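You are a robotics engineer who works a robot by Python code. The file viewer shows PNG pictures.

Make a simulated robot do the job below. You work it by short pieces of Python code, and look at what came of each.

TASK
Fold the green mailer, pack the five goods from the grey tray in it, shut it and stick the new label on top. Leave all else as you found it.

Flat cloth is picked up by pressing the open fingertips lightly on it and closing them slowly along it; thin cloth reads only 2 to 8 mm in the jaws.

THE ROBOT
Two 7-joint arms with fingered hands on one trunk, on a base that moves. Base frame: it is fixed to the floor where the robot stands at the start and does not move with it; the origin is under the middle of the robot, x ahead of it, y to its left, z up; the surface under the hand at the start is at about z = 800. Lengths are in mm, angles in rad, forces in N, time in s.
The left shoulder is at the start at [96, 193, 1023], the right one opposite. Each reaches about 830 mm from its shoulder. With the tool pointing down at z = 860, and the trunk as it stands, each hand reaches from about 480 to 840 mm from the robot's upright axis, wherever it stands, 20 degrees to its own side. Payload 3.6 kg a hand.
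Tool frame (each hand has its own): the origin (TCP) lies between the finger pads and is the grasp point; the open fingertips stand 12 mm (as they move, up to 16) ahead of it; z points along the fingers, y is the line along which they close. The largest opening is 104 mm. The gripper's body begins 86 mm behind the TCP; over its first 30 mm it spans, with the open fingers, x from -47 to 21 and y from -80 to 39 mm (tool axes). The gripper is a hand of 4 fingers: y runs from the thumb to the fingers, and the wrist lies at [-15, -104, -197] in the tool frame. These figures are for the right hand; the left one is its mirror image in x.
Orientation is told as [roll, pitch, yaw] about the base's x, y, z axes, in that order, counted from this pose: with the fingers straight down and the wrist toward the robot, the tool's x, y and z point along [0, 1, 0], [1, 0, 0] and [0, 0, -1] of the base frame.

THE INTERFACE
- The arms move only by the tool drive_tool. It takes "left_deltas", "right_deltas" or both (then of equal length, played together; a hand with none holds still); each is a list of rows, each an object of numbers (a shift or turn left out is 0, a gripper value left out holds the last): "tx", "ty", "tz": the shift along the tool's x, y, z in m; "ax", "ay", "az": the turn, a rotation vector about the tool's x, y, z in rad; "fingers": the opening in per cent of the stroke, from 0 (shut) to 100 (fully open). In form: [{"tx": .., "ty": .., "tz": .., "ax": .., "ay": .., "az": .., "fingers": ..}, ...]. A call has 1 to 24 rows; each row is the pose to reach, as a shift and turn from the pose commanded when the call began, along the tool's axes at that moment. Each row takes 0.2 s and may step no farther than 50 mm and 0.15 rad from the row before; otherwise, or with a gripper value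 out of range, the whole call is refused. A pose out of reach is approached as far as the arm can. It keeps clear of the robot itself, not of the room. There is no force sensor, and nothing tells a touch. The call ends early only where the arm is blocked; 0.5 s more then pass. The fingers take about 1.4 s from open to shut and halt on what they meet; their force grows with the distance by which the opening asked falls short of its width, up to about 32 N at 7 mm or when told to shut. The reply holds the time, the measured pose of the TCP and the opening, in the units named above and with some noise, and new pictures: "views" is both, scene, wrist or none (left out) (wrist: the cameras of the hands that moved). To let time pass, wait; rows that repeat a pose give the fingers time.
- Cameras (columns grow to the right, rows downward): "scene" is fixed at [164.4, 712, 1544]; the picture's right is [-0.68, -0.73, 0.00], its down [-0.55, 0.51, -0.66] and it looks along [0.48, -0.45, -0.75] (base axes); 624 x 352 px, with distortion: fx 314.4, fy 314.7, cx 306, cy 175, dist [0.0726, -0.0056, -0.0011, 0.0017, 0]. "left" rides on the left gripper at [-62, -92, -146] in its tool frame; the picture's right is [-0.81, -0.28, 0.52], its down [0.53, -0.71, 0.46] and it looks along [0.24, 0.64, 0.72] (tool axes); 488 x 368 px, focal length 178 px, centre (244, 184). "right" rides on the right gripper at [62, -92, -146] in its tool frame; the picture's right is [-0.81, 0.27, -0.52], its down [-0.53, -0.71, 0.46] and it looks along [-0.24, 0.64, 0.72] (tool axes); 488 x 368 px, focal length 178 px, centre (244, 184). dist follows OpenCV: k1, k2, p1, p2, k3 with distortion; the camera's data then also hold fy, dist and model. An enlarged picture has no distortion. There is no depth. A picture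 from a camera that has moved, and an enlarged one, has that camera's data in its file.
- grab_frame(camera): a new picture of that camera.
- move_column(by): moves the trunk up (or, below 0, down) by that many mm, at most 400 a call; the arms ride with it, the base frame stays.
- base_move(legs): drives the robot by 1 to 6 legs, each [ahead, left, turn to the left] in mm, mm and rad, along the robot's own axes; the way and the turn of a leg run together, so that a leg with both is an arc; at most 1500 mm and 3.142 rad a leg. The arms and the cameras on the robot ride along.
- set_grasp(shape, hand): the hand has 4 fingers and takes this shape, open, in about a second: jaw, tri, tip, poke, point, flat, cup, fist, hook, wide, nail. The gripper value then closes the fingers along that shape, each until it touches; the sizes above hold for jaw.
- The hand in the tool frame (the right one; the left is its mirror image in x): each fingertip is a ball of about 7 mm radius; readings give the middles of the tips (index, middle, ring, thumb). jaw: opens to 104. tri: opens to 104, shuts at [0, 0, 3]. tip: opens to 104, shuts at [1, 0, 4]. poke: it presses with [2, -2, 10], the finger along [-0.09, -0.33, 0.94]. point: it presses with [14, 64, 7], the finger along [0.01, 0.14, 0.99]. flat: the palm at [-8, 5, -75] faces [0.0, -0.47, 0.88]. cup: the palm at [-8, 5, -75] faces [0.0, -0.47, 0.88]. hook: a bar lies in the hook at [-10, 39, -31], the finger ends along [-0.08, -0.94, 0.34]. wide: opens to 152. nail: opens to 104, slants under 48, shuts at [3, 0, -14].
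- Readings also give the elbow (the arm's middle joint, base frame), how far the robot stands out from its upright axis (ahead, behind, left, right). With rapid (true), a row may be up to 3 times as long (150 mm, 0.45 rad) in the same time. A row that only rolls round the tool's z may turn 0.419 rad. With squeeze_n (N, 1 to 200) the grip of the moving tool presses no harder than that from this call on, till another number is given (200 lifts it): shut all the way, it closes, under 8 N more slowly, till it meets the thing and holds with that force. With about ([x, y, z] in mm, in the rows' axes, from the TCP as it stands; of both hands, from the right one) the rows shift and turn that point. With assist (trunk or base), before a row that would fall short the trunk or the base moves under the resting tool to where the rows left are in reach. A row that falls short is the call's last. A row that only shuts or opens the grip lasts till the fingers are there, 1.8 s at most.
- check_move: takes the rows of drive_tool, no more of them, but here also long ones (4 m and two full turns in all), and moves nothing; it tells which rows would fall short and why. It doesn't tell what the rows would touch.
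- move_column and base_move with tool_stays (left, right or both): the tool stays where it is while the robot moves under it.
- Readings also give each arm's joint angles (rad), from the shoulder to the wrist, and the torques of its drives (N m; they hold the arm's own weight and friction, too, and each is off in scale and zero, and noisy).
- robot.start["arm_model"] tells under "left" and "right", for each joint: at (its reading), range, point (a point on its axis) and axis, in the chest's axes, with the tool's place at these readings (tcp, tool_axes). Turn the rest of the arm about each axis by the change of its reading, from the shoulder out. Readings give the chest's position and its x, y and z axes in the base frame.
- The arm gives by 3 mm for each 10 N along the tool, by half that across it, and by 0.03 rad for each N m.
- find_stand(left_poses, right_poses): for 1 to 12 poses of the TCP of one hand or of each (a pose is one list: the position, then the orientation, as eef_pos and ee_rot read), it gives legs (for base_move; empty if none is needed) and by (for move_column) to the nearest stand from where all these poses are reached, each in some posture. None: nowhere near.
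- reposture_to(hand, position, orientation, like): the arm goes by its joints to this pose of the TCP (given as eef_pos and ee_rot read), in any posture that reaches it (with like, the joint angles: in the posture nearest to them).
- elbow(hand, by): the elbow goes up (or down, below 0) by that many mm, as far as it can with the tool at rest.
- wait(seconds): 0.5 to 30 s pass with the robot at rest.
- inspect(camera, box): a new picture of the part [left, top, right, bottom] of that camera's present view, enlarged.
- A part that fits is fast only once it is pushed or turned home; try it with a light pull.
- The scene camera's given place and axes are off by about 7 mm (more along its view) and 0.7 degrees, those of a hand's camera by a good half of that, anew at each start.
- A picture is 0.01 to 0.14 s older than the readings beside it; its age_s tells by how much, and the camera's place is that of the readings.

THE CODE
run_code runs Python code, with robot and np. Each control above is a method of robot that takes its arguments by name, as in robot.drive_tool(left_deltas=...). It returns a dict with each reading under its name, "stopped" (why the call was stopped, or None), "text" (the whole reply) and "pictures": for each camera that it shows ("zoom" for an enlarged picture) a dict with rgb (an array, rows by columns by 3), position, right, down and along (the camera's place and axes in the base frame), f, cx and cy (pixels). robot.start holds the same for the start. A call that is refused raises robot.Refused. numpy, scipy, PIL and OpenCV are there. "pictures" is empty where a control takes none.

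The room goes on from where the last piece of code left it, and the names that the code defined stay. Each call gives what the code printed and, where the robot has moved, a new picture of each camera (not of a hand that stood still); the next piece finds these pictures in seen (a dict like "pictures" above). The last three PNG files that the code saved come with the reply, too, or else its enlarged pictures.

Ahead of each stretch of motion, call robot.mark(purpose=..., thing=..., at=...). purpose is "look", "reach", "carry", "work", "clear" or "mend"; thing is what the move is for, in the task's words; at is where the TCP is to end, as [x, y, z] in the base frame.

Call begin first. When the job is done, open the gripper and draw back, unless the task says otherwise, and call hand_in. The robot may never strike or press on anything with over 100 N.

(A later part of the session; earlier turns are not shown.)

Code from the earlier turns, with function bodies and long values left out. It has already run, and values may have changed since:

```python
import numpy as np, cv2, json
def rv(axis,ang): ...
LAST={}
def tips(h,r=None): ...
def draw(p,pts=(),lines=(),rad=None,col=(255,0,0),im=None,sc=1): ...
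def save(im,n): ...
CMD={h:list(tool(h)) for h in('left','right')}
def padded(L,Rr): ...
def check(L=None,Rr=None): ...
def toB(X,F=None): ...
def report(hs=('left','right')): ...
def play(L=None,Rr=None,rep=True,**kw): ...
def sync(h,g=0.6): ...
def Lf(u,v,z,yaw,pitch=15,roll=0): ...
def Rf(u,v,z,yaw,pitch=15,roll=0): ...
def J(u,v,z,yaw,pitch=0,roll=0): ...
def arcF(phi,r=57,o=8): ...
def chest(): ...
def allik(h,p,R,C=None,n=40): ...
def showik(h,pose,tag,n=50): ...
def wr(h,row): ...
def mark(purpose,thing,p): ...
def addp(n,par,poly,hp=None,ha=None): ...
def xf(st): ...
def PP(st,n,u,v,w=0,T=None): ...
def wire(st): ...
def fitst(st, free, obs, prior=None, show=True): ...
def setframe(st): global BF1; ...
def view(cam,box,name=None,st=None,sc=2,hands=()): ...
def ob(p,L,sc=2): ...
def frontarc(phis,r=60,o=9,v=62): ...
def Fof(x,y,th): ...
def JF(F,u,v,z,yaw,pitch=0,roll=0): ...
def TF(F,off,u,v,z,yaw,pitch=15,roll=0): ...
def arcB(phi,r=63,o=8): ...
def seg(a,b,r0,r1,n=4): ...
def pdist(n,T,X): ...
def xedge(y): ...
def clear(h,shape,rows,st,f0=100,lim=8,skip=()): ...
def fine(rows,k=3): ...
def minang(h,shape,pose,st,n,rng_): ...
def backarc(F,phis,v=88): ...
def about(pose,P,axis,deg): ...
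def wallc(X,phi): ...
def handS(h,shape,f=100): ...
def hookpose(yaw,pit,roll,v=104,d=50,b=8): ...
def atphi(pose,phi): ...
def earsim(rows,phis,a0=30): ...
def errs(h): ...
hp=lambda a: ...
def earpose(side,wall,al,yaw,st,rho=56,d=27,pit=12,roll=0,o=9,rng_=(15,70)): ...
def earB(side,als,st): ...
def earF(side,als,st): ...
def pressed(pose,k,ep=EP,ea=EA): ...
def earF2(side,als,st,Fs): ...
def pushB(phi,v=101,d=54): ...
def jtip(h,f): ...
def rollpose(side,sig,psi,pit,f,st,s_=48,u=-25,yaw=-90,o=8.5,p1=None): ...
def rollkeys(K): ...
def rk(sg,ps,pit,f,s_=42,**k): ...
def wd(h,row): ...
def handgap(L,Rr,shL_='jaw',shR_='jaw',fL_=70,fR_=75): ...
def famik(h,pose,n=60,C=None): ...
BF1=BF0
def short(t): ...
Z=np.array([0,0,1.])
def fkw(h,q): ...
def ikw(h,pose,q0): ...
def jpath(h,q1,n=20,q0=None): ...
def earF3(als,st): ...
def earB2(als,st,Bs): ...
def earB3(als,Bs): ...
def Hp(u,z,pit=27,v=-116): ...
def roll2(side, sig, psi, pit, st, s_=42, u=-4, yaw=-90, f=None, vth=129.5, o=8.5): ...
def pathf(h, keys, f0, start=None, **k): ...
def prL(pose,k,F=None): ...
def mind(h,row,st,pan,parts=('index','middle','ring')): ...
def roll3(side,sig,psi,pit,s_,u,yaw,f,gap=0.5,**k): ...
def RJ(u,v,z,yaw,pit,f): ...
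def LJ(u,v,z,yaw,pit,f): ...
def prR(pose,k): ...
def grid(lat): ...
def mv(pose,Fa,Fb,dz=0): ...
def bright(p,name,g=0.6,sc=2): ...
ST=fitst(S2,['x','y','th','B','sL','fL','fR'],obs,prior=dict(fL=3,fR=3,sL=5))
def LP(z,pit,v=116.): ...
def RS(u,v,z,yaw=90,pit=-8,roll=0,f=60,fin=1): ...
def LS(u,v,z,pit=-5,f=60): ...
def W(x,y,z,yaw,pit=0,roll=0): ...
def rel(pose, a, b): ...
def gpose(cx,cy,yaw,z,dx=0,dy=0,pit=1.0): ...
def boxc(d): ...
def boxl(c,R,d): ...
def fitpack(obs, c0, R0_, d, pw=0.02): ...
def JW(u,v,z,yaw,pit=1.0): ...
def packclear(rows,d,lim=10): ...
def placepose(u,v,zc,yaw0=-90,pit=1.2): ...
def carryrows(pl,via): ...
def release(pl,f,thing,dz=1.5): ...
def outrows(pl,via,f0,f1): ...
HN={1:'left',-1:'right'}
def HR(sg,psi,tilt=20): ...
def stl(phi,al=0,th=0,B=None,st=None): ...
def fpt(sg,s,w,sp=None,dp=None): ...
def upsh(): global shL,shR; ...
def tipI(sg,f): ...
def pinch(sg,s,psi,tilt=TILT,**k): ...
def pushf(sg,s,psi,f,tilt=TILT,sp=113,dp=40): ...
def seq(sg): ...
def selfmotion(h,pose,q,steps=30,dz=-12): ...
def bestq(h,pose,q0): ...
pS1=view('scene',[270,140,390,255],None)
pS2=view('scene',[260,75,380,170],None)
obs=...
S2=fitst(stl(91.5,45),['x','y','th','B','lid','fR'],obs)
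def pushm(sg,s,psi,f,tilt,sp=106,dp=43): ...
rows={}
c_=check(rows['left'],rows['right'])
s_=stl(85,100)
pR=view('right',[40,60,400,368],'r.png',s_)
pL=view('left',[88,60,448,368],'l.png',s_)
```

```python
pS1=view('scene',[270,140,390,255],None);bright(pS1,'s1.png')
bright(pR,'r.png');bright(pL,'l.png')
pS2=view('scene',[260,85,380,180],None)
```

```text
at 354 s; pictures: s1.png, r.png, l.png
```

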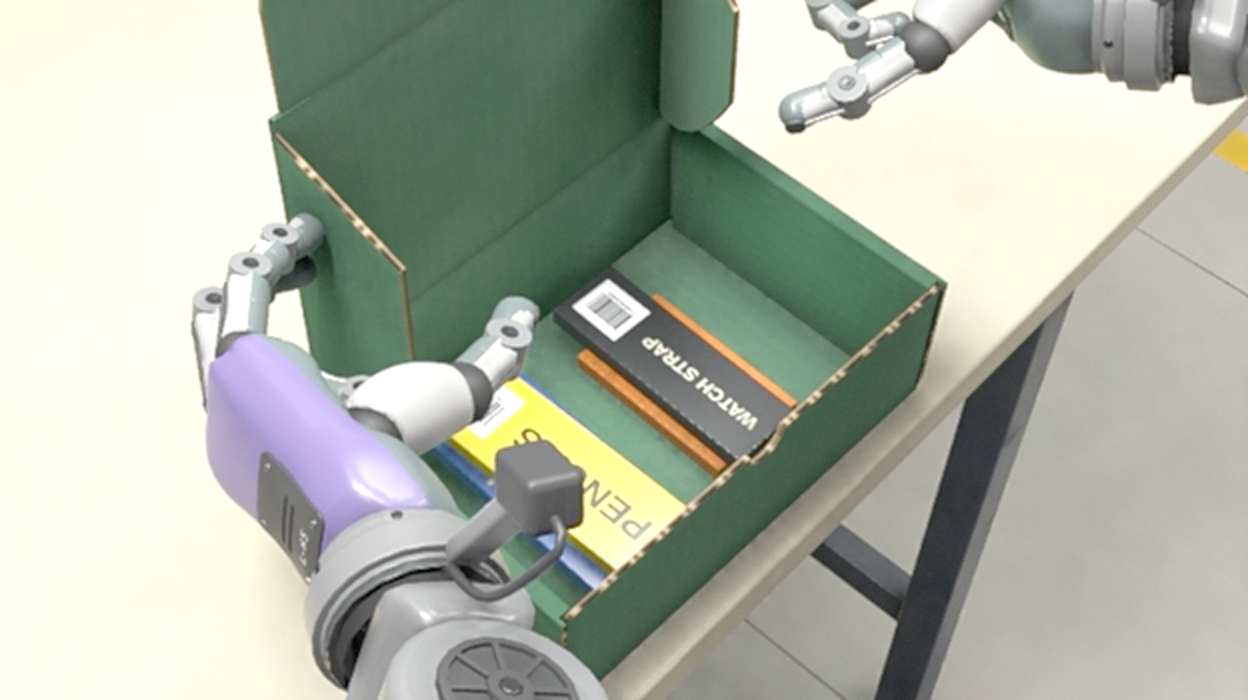

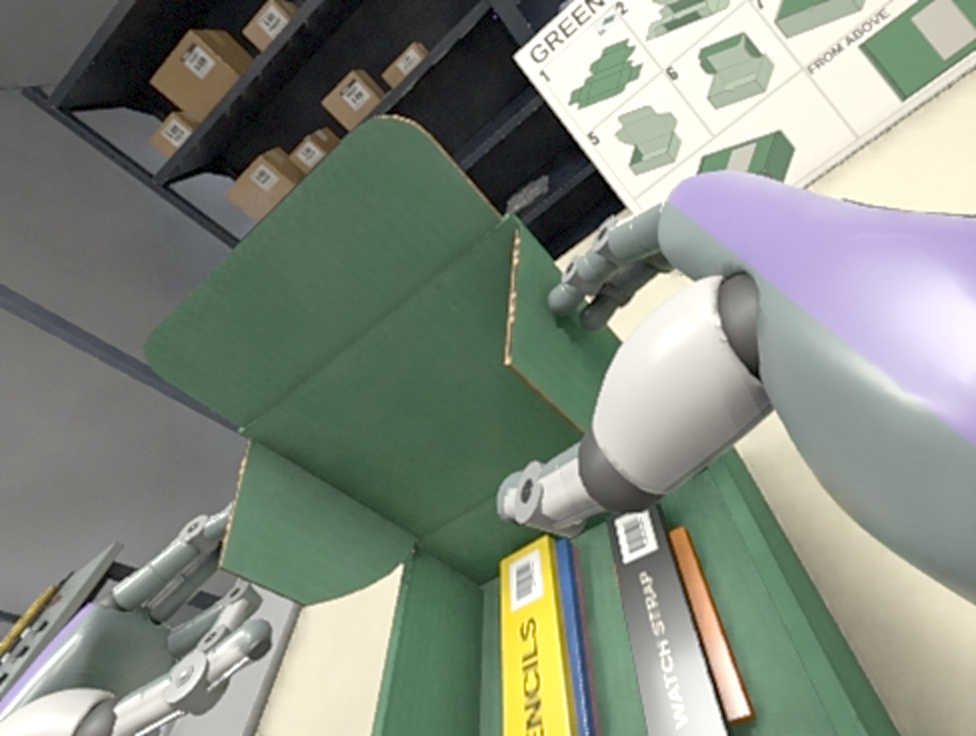

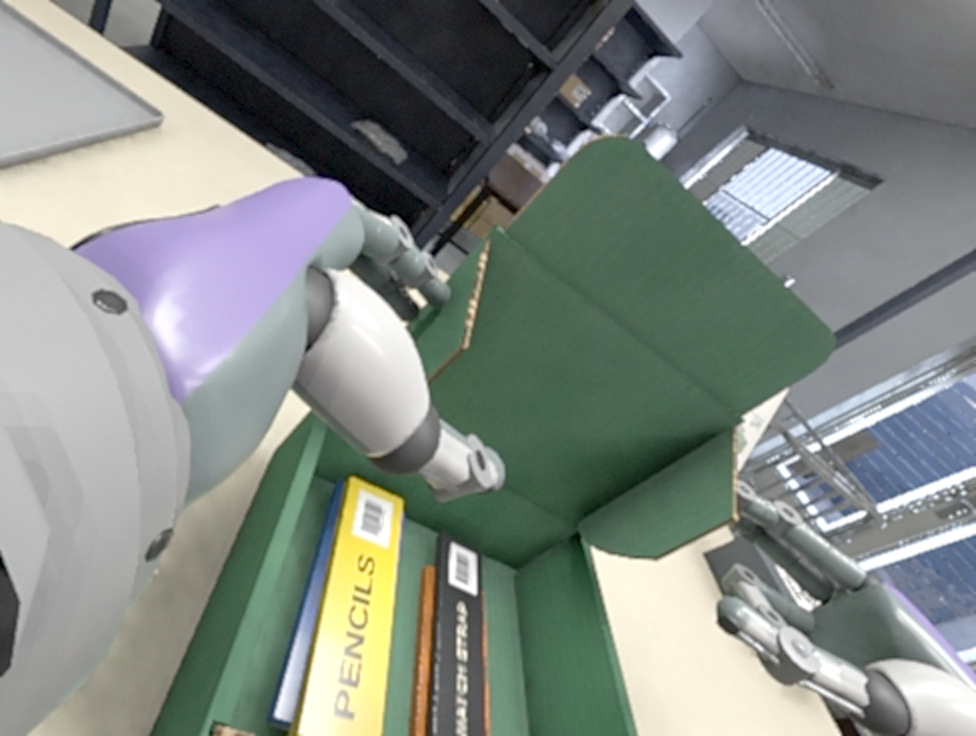

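```python
obs=ob(pS1,[(566,630,'sL',-77.5,199.3),(941,286,'sR',-77.5,-199.3),(918,385,'sR',-77.5,-120),(670,219,'base',76.5,-113),(272,121,'lid',303,110),(402,269,'fL',272.3,178),(736,8,'fR',272.3,-178),(731,100,'fR',220.4,-178)])\
 +ob(pR,[(513,214,'lid',303,-110),(239,430,'lid',303,110),(508,363,'fR',272.3,-178),(220,567,'fL',272.3,178),(416,541,'lid',154,110),(481,586,'base',76.5,113)])\
 +ob(pL,[(497,228,'lid',303,110),(742,418,'lid',303,-110),(466,347,'fL',272.3,178),(735,519,'fR',272.3,-178),(655,558,'fR',220.4,-178),(578,527,'lid',154,-110),(518,570,'base',76.5,-113)])
s0_=stl(93,97);s0_['x']-=22
S3=fitst(s0_,['x','y','th','B','lid','fR','fL'],obs)
print('phi',180-S3['B']-S3['lid'],'d',S3['x']-ST['x'],S3['y']-ST['y'])
for sg in(1,-1):
    T=xf(S3)['fL' if sg>0 else 'fR'];X=(tips(HN[sg])-T[1])@T[0];print(sg,(X-[154,sg*109,0]).round(1)[[0,1,3]])
save(draw(pS1,lines=wire(S3),sc=2,col=(255,0,255)),'s1.png')
save(draw(pL,lines=wire(S3),sc=2,col=(255,0,255)),'l.png')
save(draw(pR,lines=wire(S3),sc=2,col=(255,0,255)),'r.png')
```

```text
{'x': 496.5, 'y': 321.1, 'th': 1.4, 'B': 85.8, 'lid': 0.3, 'fR': 112.8, 'fL': 89.9} res [2.7 3.4 1.5 1.9 1.2 0.4 0.1 0.5 0.6 1.7 1.4 1.2 1.6 2.7 1.4 2.1 0.8 0.5 1.  2.  5.1]
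phi 93.85434416698075 d -33.97239399917811 -6.718295941355791
1 [[108.4  20.6 -11.7]
 [ 91.9  23.  -15.6]
 [ 95.2 103.1  23. ]]
-1 [[ 107.8  -26.8   -9.9]
 [  91.9  -26.5  -15. ]
 [  95.6 -113.4   -7.7]]
at 354 s; pictures: s1.png, l.png, r.png
```

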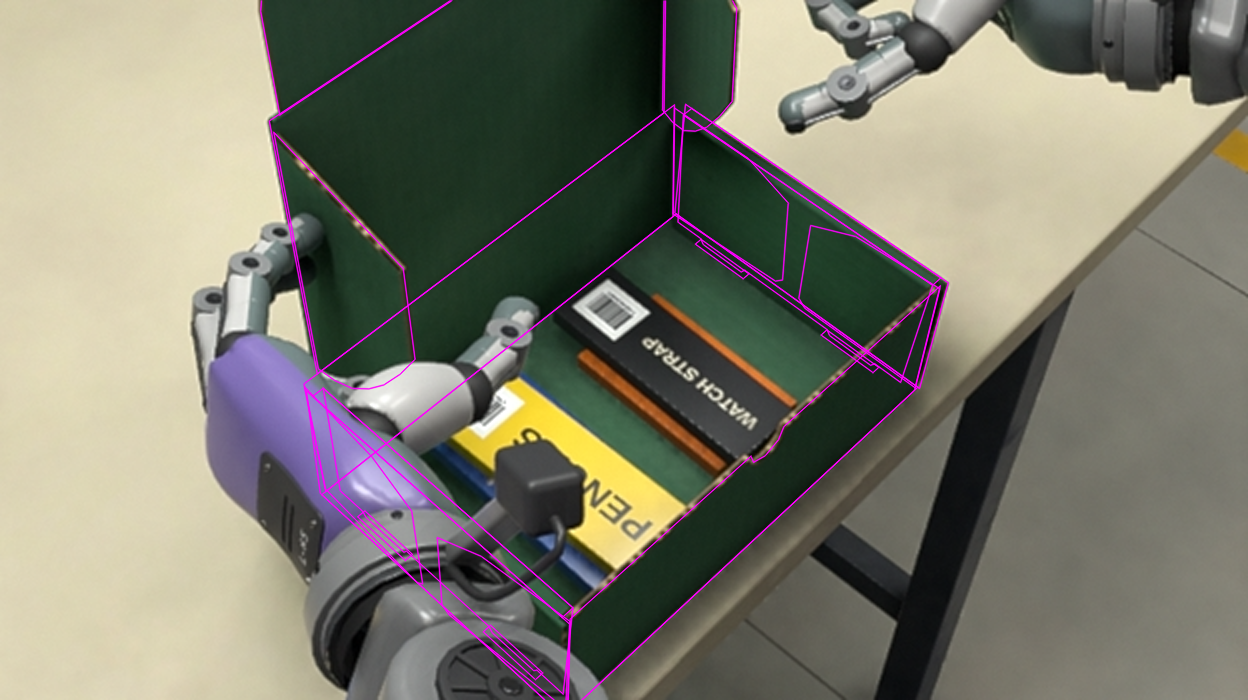

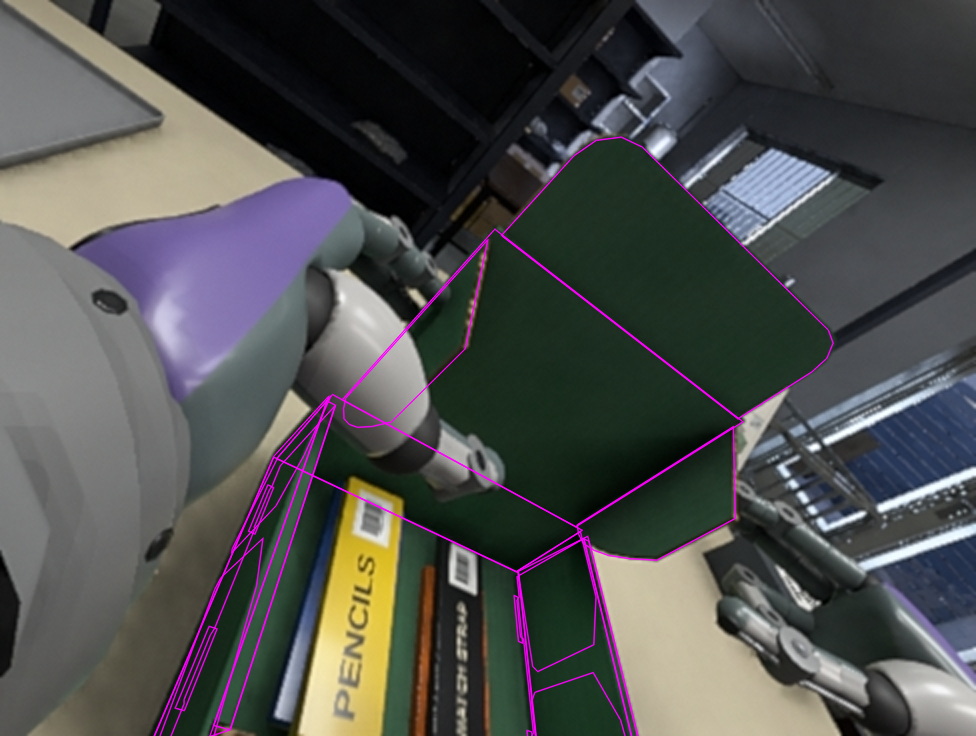

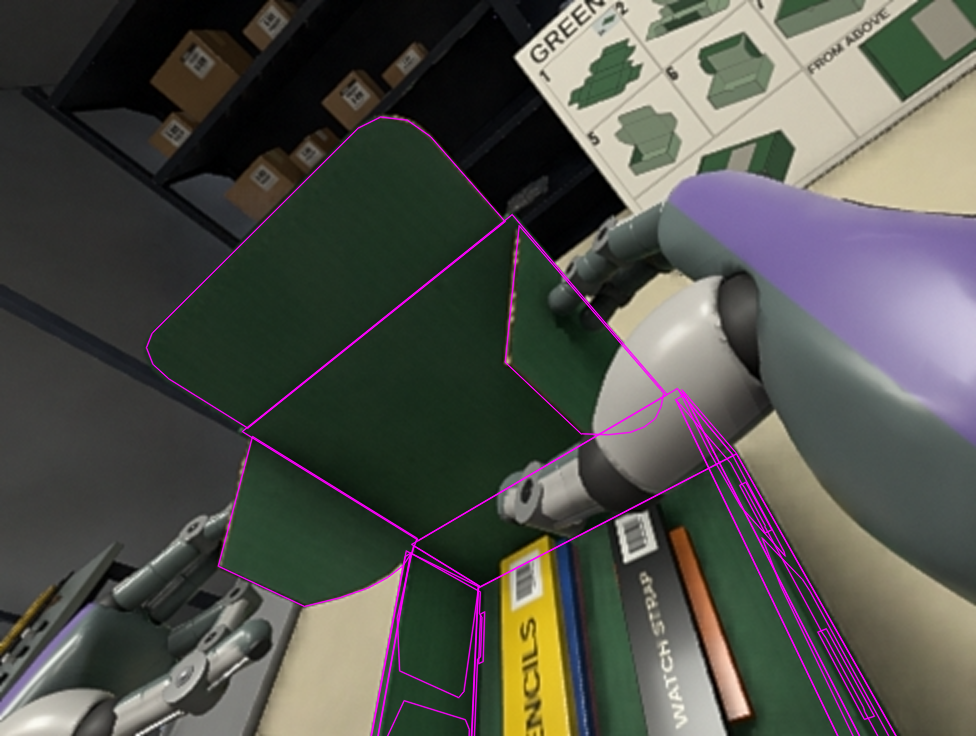

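```python
ST.update({k:S3[k] for k in('x','y','th','B','lid','fL','fR')});setframe(ST)
def hinge(st): return PP(st,'B',154,0)
H0=hinge(ST);VV=BF1[2].copy()
TI={h:np.array(LAST[h+'_fingertips'][0]) for h in('left','right')}
C_={h:CMD[h][0]+CMD[h][1]@TI[h] for h in TI};RC={h:CMD[h][1].copy() for h in TI}
def arc(h,dphi,dr,dv,dpsi=0):
    sg=1 if h=='left' else -1
    a=C_[h]-H0;av=(a@VV)*VV;ap=a-av;ap=ap*(1-dr/np.linalg.norm(ap))
    X=H0+av-sg*dv*VV+rv(VV,-np.radians(dphi))@ap;R=rv([0,0,1],sg*np.radians(dpsi))@RC[h]
    return X-R@TI[h],R,None
print([toB(arc('left',a,0,0)[0]).round() for a in(0,20,60)],toB(H0))
steps=[(0.5,2.0,0.5),(2.5,3.5,1),(7,4,1),(12.5,4.3,1),(17,4.5,1),(19,4.6,1)]
L=[arc('left',a,dr,2.5*k,-a/7) for a,dr,k in steps];Rr=[arc('right',a,dr,0.3*k,-a/7) for a,dr,k in steps]
Lf_=[arc('left',a,6,2.5,-a/7) for a in(30,40,50,60)];Rf_=[arc('right',a,6,.3,-a/7) for a in(30,40,50,60)]
print([wd('left',r) for r in Lf_],[wd('right',r) for r in Rf_])
c_=check(L+Lf_,Rr+Rf_);print(c_);assert 'short' not in c_
mark('work','lid of the mailer',Lf_[-1][0]);play(L,Rr)
s_=dict(ST);s_['lid']+=19;s_['fL']=96
pS=view('scene',[250,90,410,270],'s.png',s_)
pR=view('right',[40,60,400,368],'r.png',s_)
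pL=view('left',[88,60,448,368],'l.png',s_)
```

```text
[array([ 23., 104., 183.]), array([-14., 104., 171.]), array([-65., 104., 115.])] [82.15439506 -0.         79.59345261]
[275, 278, 285, 296] [281, 285, 293, 305]
every row is in reach
left tcpB [ -9.3 103.8 168.3] err [1.4 0.3 0.7] [0.001 0.    0.004] gap 74.1 tips [[-7.5, 42.7, 4.0], [9.0, 44.1, 4.0], [25.5, -7.5, -55.0], [-0.1, -44.4, 2.8]]
   tipsB [[32.7, 113.6, 174.2], [32.2, 118.9, 158.5], [-38.2, 157.1, 161.1], [-49.6, 85.1, 167.5]]
   q [1.826, 1.213, -2.155, 2.382, 2.412, 0.81, 0.183] tau [8.15, 0.16, 4.98, 2.02, -0.56, -0.16, -0.19] elbowB [-249.  487.  355.]
right tcpB [-13.7 -93.3 166.2] err [-0.   0.   0.4] [ 0.003 -0.007 -0.003] gap 73.0 tips [[8.2, 43.2, 3.9], [-9.3, 43.5, 3.9], [-25.1, -7.0, -55.0], [-0.4, -43.4, 2.6]]
   tipsB [[28.3, -104.9, 173.0], [26.5, -109.9, 156.4], [-44.1, -145.5, 159.0], [-52.6, -73.7, 164.8]]
   q [0.192, 0.656, -0.162, 2.367, 0.473, -0.555, 1.506] tau [7.06, 4.41, 4.12, 4.73, 0.04, 1.14, -0.11] elbowB [-438. -365.  148.]
t 355.5 chest [90.1, 326.1, 1203.2]
at 355 s; pictures: scene, right, left, s.png, r.png, l.png
```

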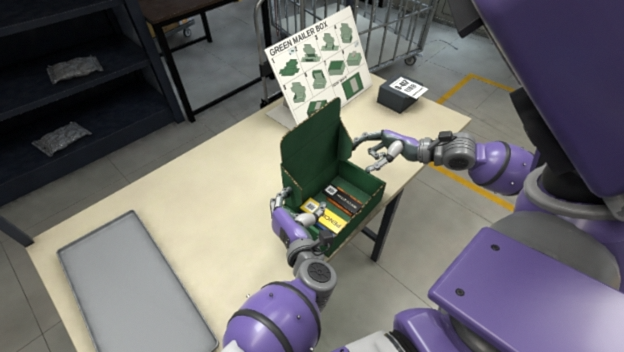

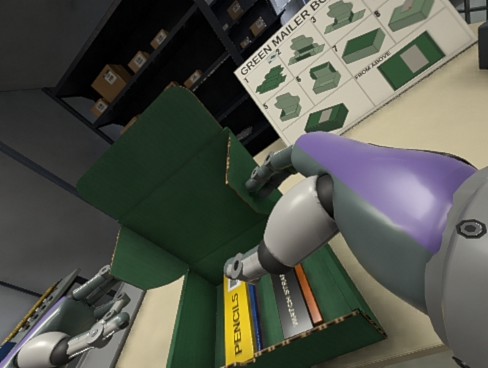

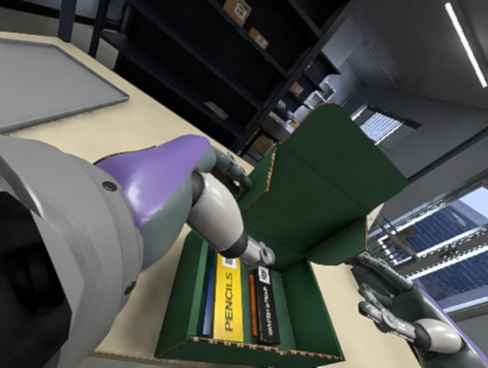

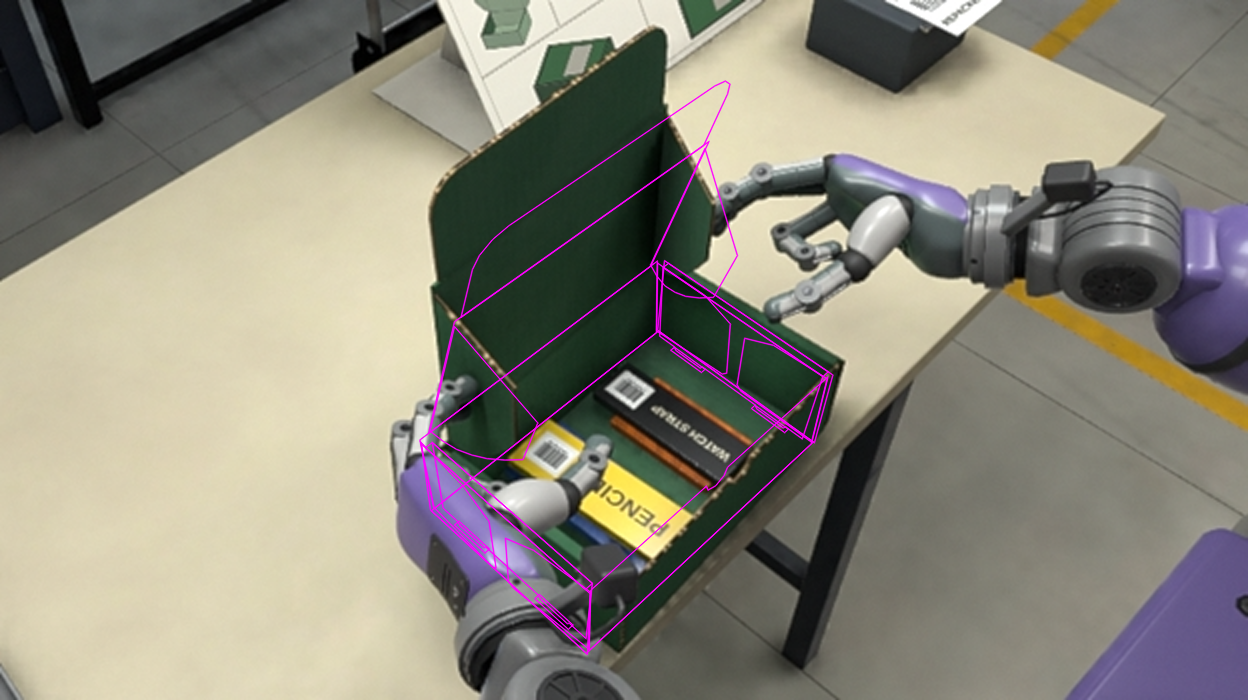

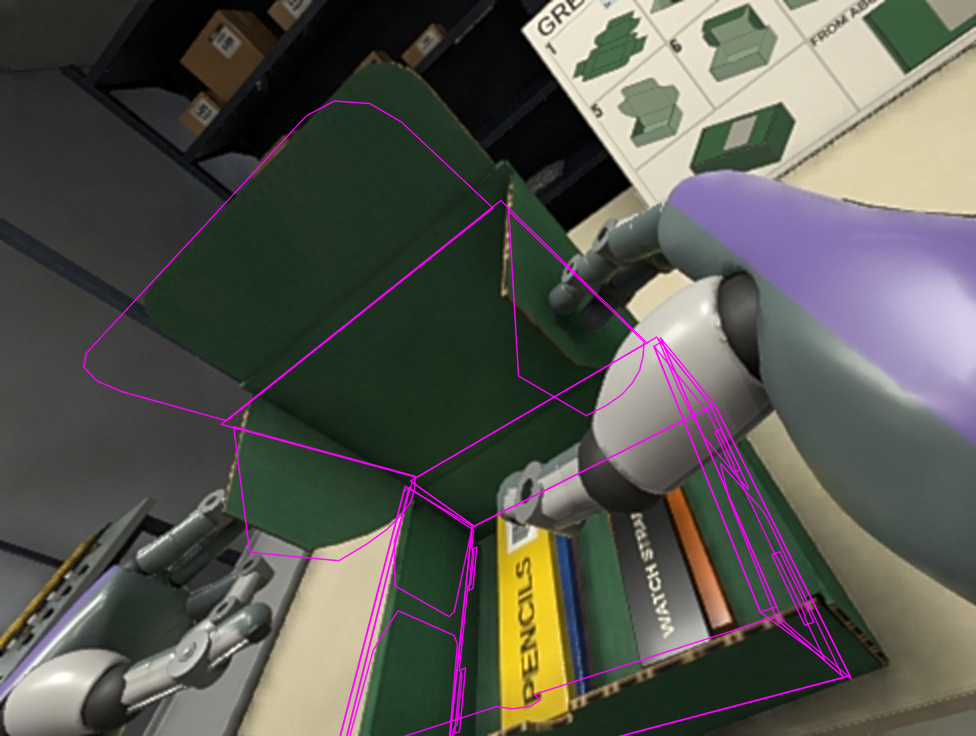

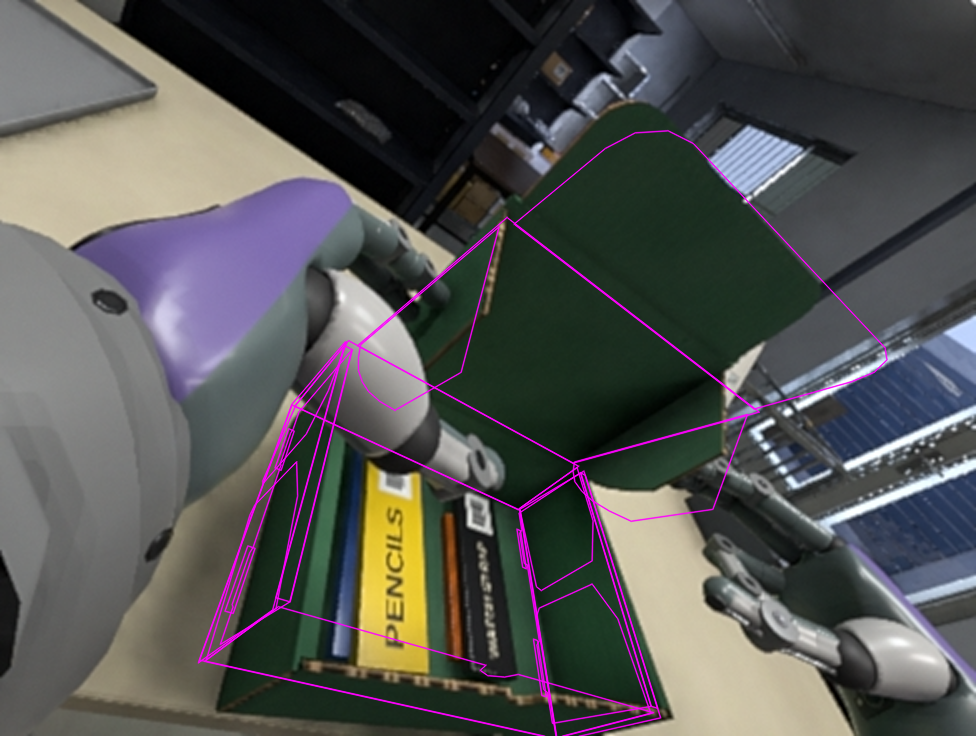

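```python
pS1=view('scene',[270,140,390,255],None);bright(pS1,'s1.png')
pR=view('right',[130,130,330,330],None);bright(pR,'r.png')
pL=view('left',[160,130,400,330],None);bright(pL,'l.png')
```

```text
at 355 s; pictures: s1.png, r.png, l.png
```

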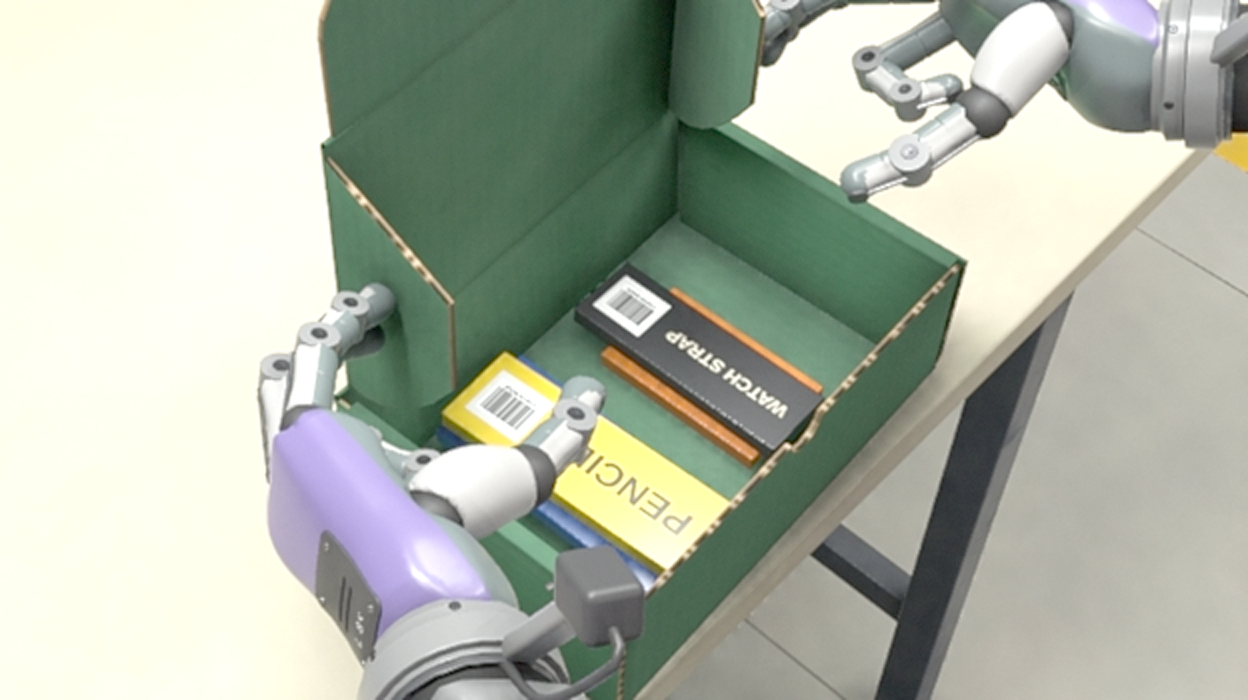

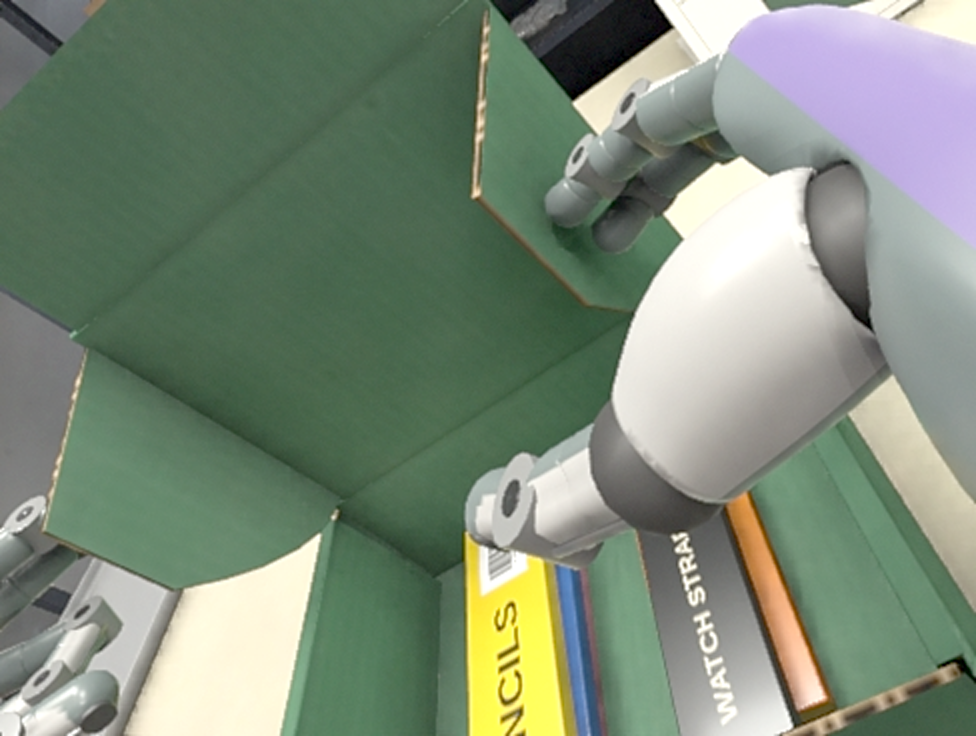

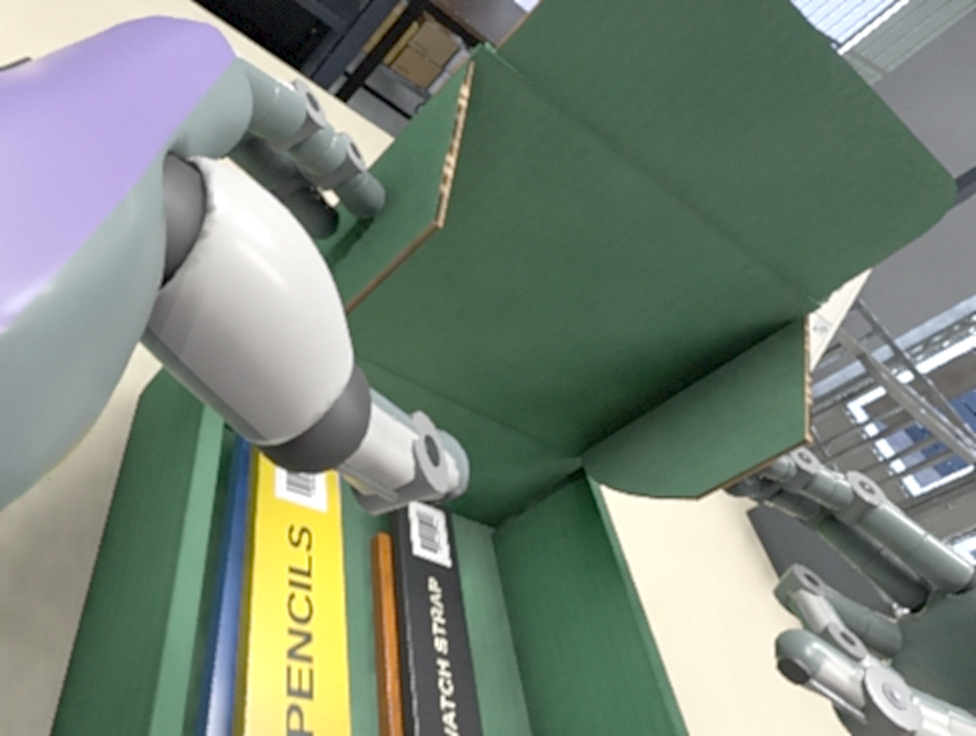

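```python
obs=ob(pS1,[(962,264,'sR',-77.5,-199.3),(936,366,'sR',-77.5,-120),(678,214,'base',76.5,-113),(324,148,'lid',303,110),(451,303,'fL',272.3,178),(761,13,'fR',272.3,-178),(752,102,'fR',220.4,-178),(453,389,'fL',220.4,178)])\
 +ob(pR,[(72,335,'lid',303,110),(476,197,'fR',272.3,-178),(586,304,'fR',220.4,-178),(46,530,'fL',272.3,178),(178,589,'fL',220.4,178),(343,500,'lid',154,110),(436,577,'base',76.5,113),(960,668,'F',-154,-117.5)])\
 +ob(pL,[(485,45,'lid',303,110),(820,305,'lid',303,-110),(439,225,'fL',272.3,178),(809,441,'fR',272.3,-178),(698,497,'fR',220.4,-178),(579,457,'lid',154,-110),(494,527,'base',76.5,-113)])
S4=fitst(dict(ST),['x','y','th','B','lid','fR','fL'],obs)
print('phi',180-S4['B']-S4['lid'],'d',S4['x']-ST['x'],S4['y']-ST['y'])
for sg in(1,-1):
    T=xf(S4)['fL' if sg>0 else 'fR'];X=(tips(HN[sg])-T[1])@T[0];print(sg,(X-[154,sg*109,0]).round(1)[[0,1,3]])
print([round(float(PP(S4,'base',-79,v)[0]-xedge(PP(S4,'base',-79,v)[1])),1) for v in(120,-120)])
save(draw(pS1,lines=wire(S4),sc=2,col=(255,0,255)),'s1.png')
```

```text
{'x': 488.7, 'y': 310.0, 'th': 5.5, 'B': 83.9, 'lid': 6.4, 'fR': 113.5, 'fL': 84.7} res [3.1 1.5 2.3 0.7 0.8 1.6 0.8 0.8 0.5 1.  1.1 1.2 2.1 1.7 2.3 0.2 0.5 1.1 0.5 0.5 0.2 1.3 2.2]
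phi 89.74581540394783 d -7.852367210423381 -11.065761324274945
1 [[ 95.   35.7  -9. ]
 [ 79.3  36.4 -14.2]
 [ 88.7 117.4  21.3]]
-1 [[  93.9  -55.2  -10.2]
 [  77.3  -55.3  -15.6]
 [  86.  -141.9   -7.7]]
[-1.4, 8.9]
at 355 s; pictures: s1.png
```

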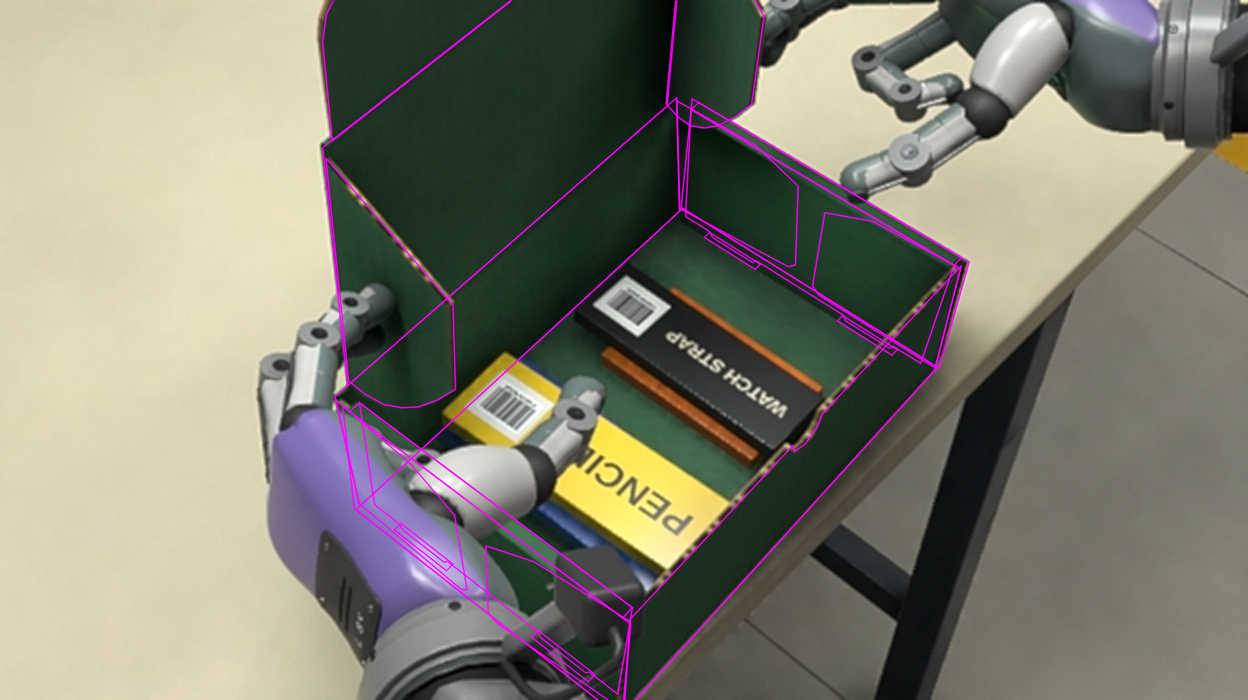

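```python
ST.update({k:S4[k] for k in('x','y','th','B','lid','fL','fR')});setframe(ST)
rows={}
for sg in(1,-1):
    h=HN[sg];p,R=CMD[h];U,V=BF1[1],BF1[2]
    k=1.0 if sg>0 else 1.6
    keys=[(p+sg*14*k*V+(7 if sg>0 else 3)*U,R),(p+sg*30*k*V+18*U+3*Z,R),(p+sg*(112 if sg>0 else 135)*V+25*U+8*Z,R)]
    rows[h]=keys
def lin(p0,keys,ts):
    P=np.array([p0]+[a[0] for a in keys]);return [(np.array([np.interp(t,np.arange(len(P)),P[:,j]) for j in range(3)]),keys[0][1],None) for t in ts]
ts=[0.35,0.85,1.4,2.0,2.28,2.6,2.88,3.0]
L=lin(CMD['left'][0],rows['left'],ts);Rr=lin(CMD['right'][0],rows['right'],ts)
print(toB(L[-1][0]).round(),toB(Rr[-1][0]).round())
c_=check(L,Rr);print(c_);assert 'short' not in c_
mark('mend','lid flaps of the mailer',L[-1][0]);play(L,Rr)
pS1=view('scene',[270,120,400,260],None);bright(pS1,'s1.png')
pR=view('right',[0,100,330,368],None);bright(pR,'r.png')
pL=view('left',[160,100,488,368],None);bright(pL,'l.png')
```

```text
[ 31. 226. 176.] [  14. -217.  174.]
every row is in reach
left tcpB [ 31.8 225.5 175.2] err [ 1.3 -0.6 -0.4] [-0.001  0.003 -0.001] gap 73.9 tips [[-9.2, 43.6, 4.1], [9.0, 44.1, 4.0], [25.5, -7.5, -55.0], [-0.1, -44.4, 2.8]]
   tipsB [[75.5, 231.8, 182.6], [74.3, 237.4, 165.3], [7.1, 280.8, 167.9], [-9.8, 209.9, 174.6]]
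   q [1.82, 1.548, -2.04, 2.217, 1.965, 0.372, 0.642] tau [6.03, 1.28, 6.01, 0.72, -0.05, 0.94, -0.12] elbowB [-300.  551.  375.]
right tcpB [  14.5 -216.7  174.5] err [0.9 0.2 0.7] [ 0.004 -0.005 -0.002] gap 73.0 tips [[8.2, 43.2, 3.9], [-9.3, 43.5, 3.9], [-25.1, -7.0, -55.0], [-0.4, -43.4, 2.6]]
   tipsB [[55.6, -231.2, 181.3], [53.4, -236.1, 164.6], [-19.6, -266.7, 167.3], [-22.9, -194.5, 173.2]]
   q [0.094, 1.243, -0.061, 2.093, 0.955, -0.044, 1.508] tau [7.8, 9.03, 10.06, 2.75, -0.09, 1.16, -0.02] elbowB [-433. -432.  290.]
t 357.6 chest [90.3, 326.0, 1203.2]
at 358 s; pictures: scene, right, left, s1.png, r.png, l.png
```

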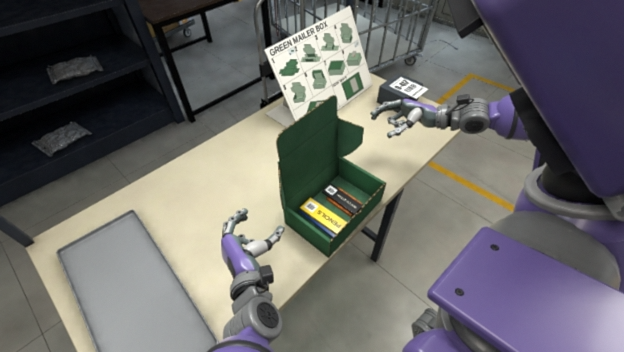

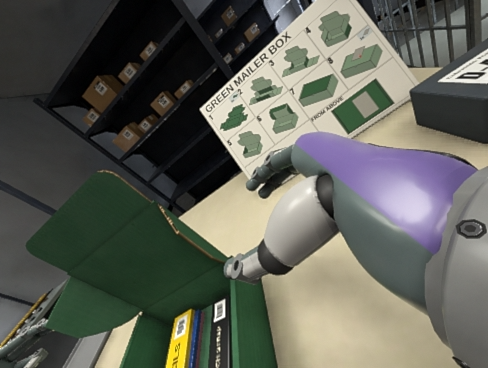

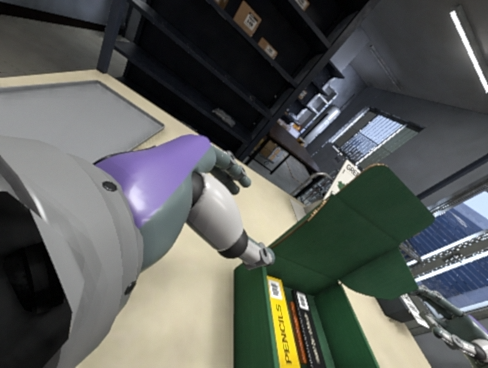

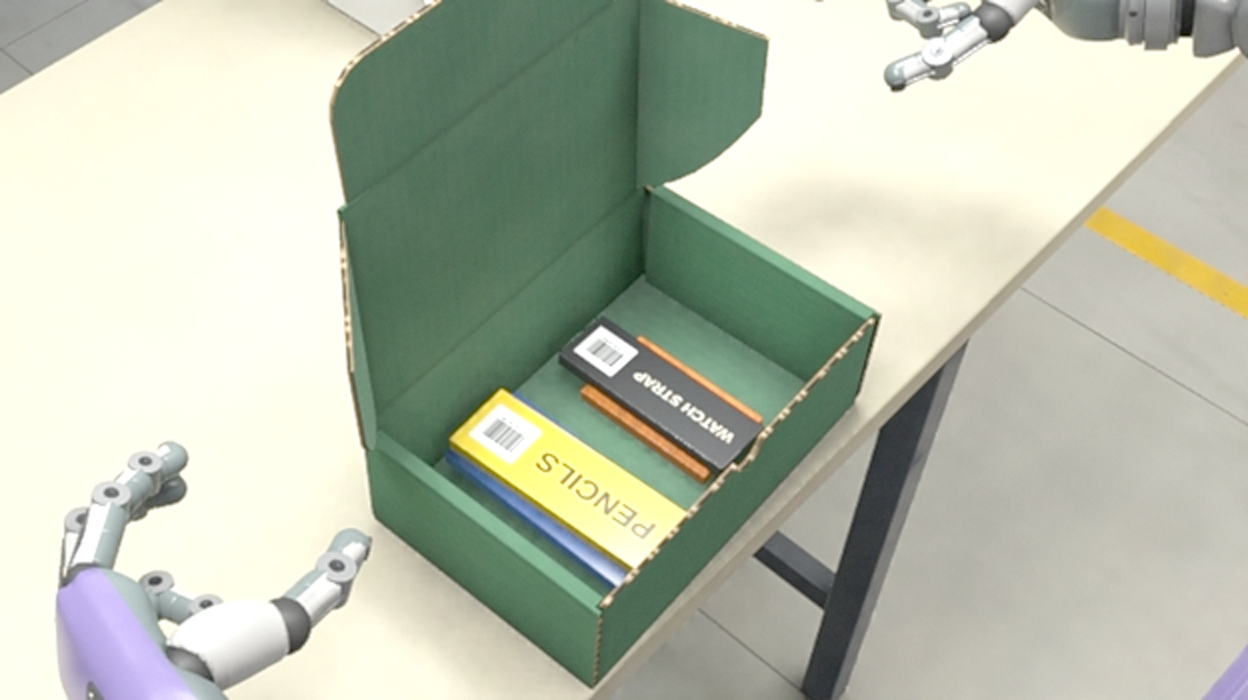

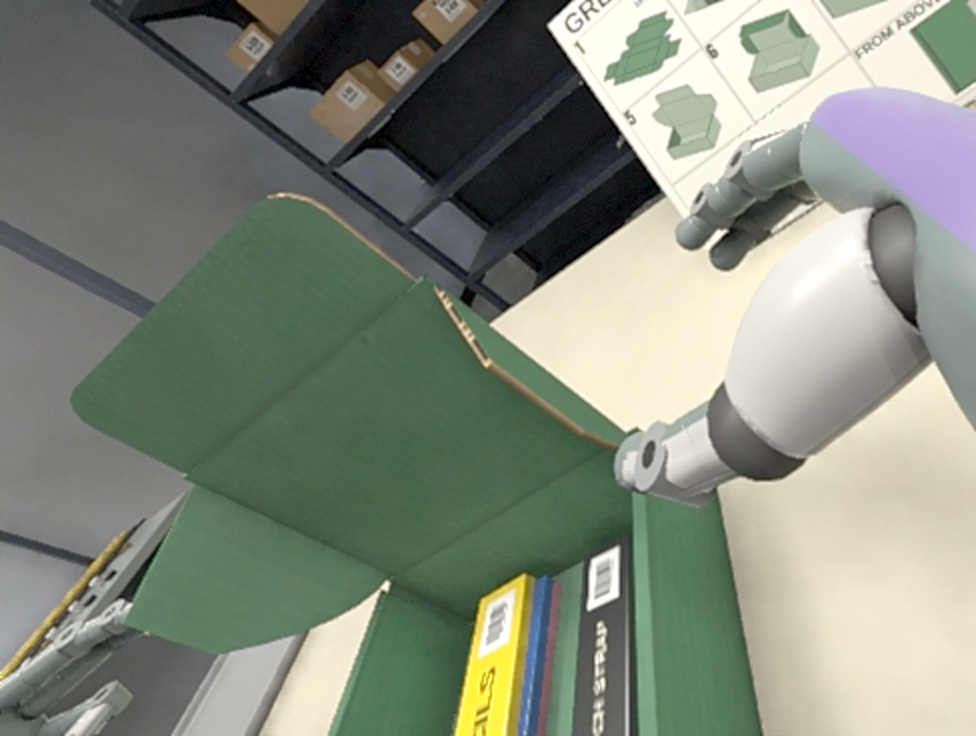

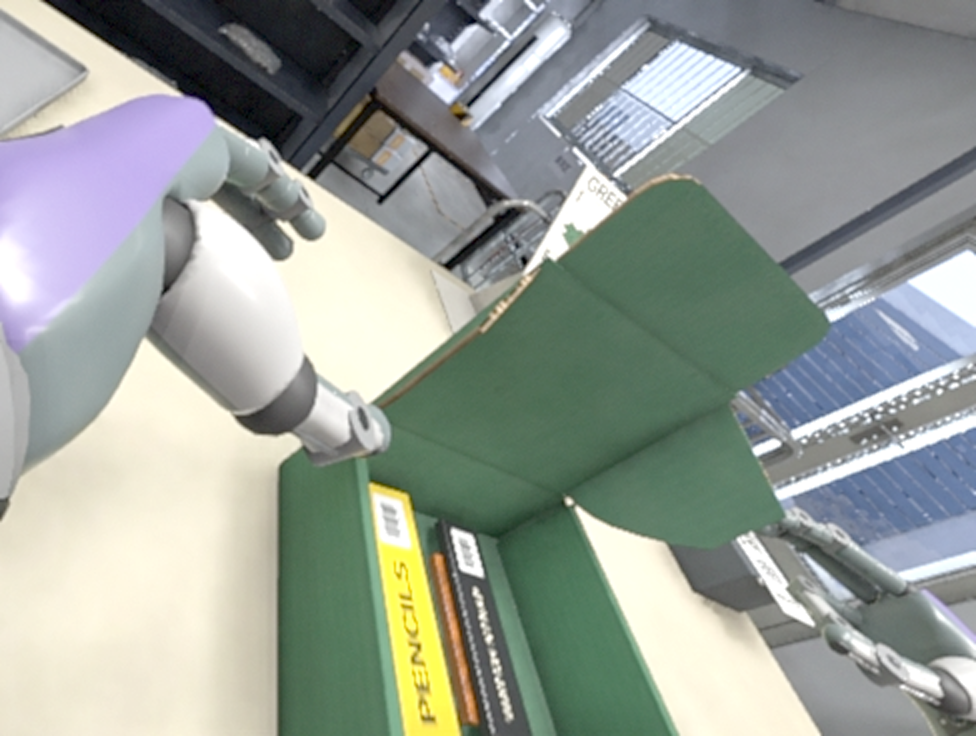

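```python
obs=ob(pS1,[(877,316,'sR',-77.5,-199.3),(853,404,'sR',-77.5,-120),(644,273,'base',76.5,-113),(341,210,'lid',303,110),(767,38,'fR',272.3,-178),(762,114,'fR',220.4,-178),(599,610,'sL',-77.5,199.3),(596,682,'sL',-77.5,120),(375,512,'sL',77.5,120)])\
 +ob(pR,[(186,477,'lid',303,110),(424,277,'lid',303,-110),(488,365,'fR',272.3,-178),(583,435,'fR',220.4,-178),(127,626,'fL',272.3,178),(215,653,'fL',220.4,178),(391,578,'lid',154,110)])\
 +ob(pL,[(548,259,'lid',303,110),(738,392,'lid',303,-110),(483,330,'fL',272.3,178),(784,515,'fR',272.3,-178),(713,547,'fR',220.4,-178),(566,494,'lid',154,-110),(497,538,'base',76.5,-113)])
s0_=dict(ST);s0_.update(fL=50,fR=60)
S5=fitst(s0_,['x','y','th','B','lid','fR','fL'],obs)
print('phi',180-S5['B']-S5['lid'],'d',S5['x']-ST['x'],S5['y']-ST['y'])
save(draw(pS1,lines=wire(S5),sc=2,col=(255,0,255)),'s1.png')
```

```text
{'x': 490.9, 'y': 309.2, 'th': 5.2, 'B': 85.6, 'lid': 1.1, 'fR': 60.0, 'fL': 47.7} res [2.7 3.  2.7 1.3 2.3 1.5 1.2 2.3 0.6 2.  1.1 1.2 2.1 4.6 1.4 2.3 1.3 4.9 2.1 1.2 3.  4.3 3.7]
phi 93.29070495173153 d 2.187621525142106 -0.8092695253779993
at 358 s; pictures: s1.png
```

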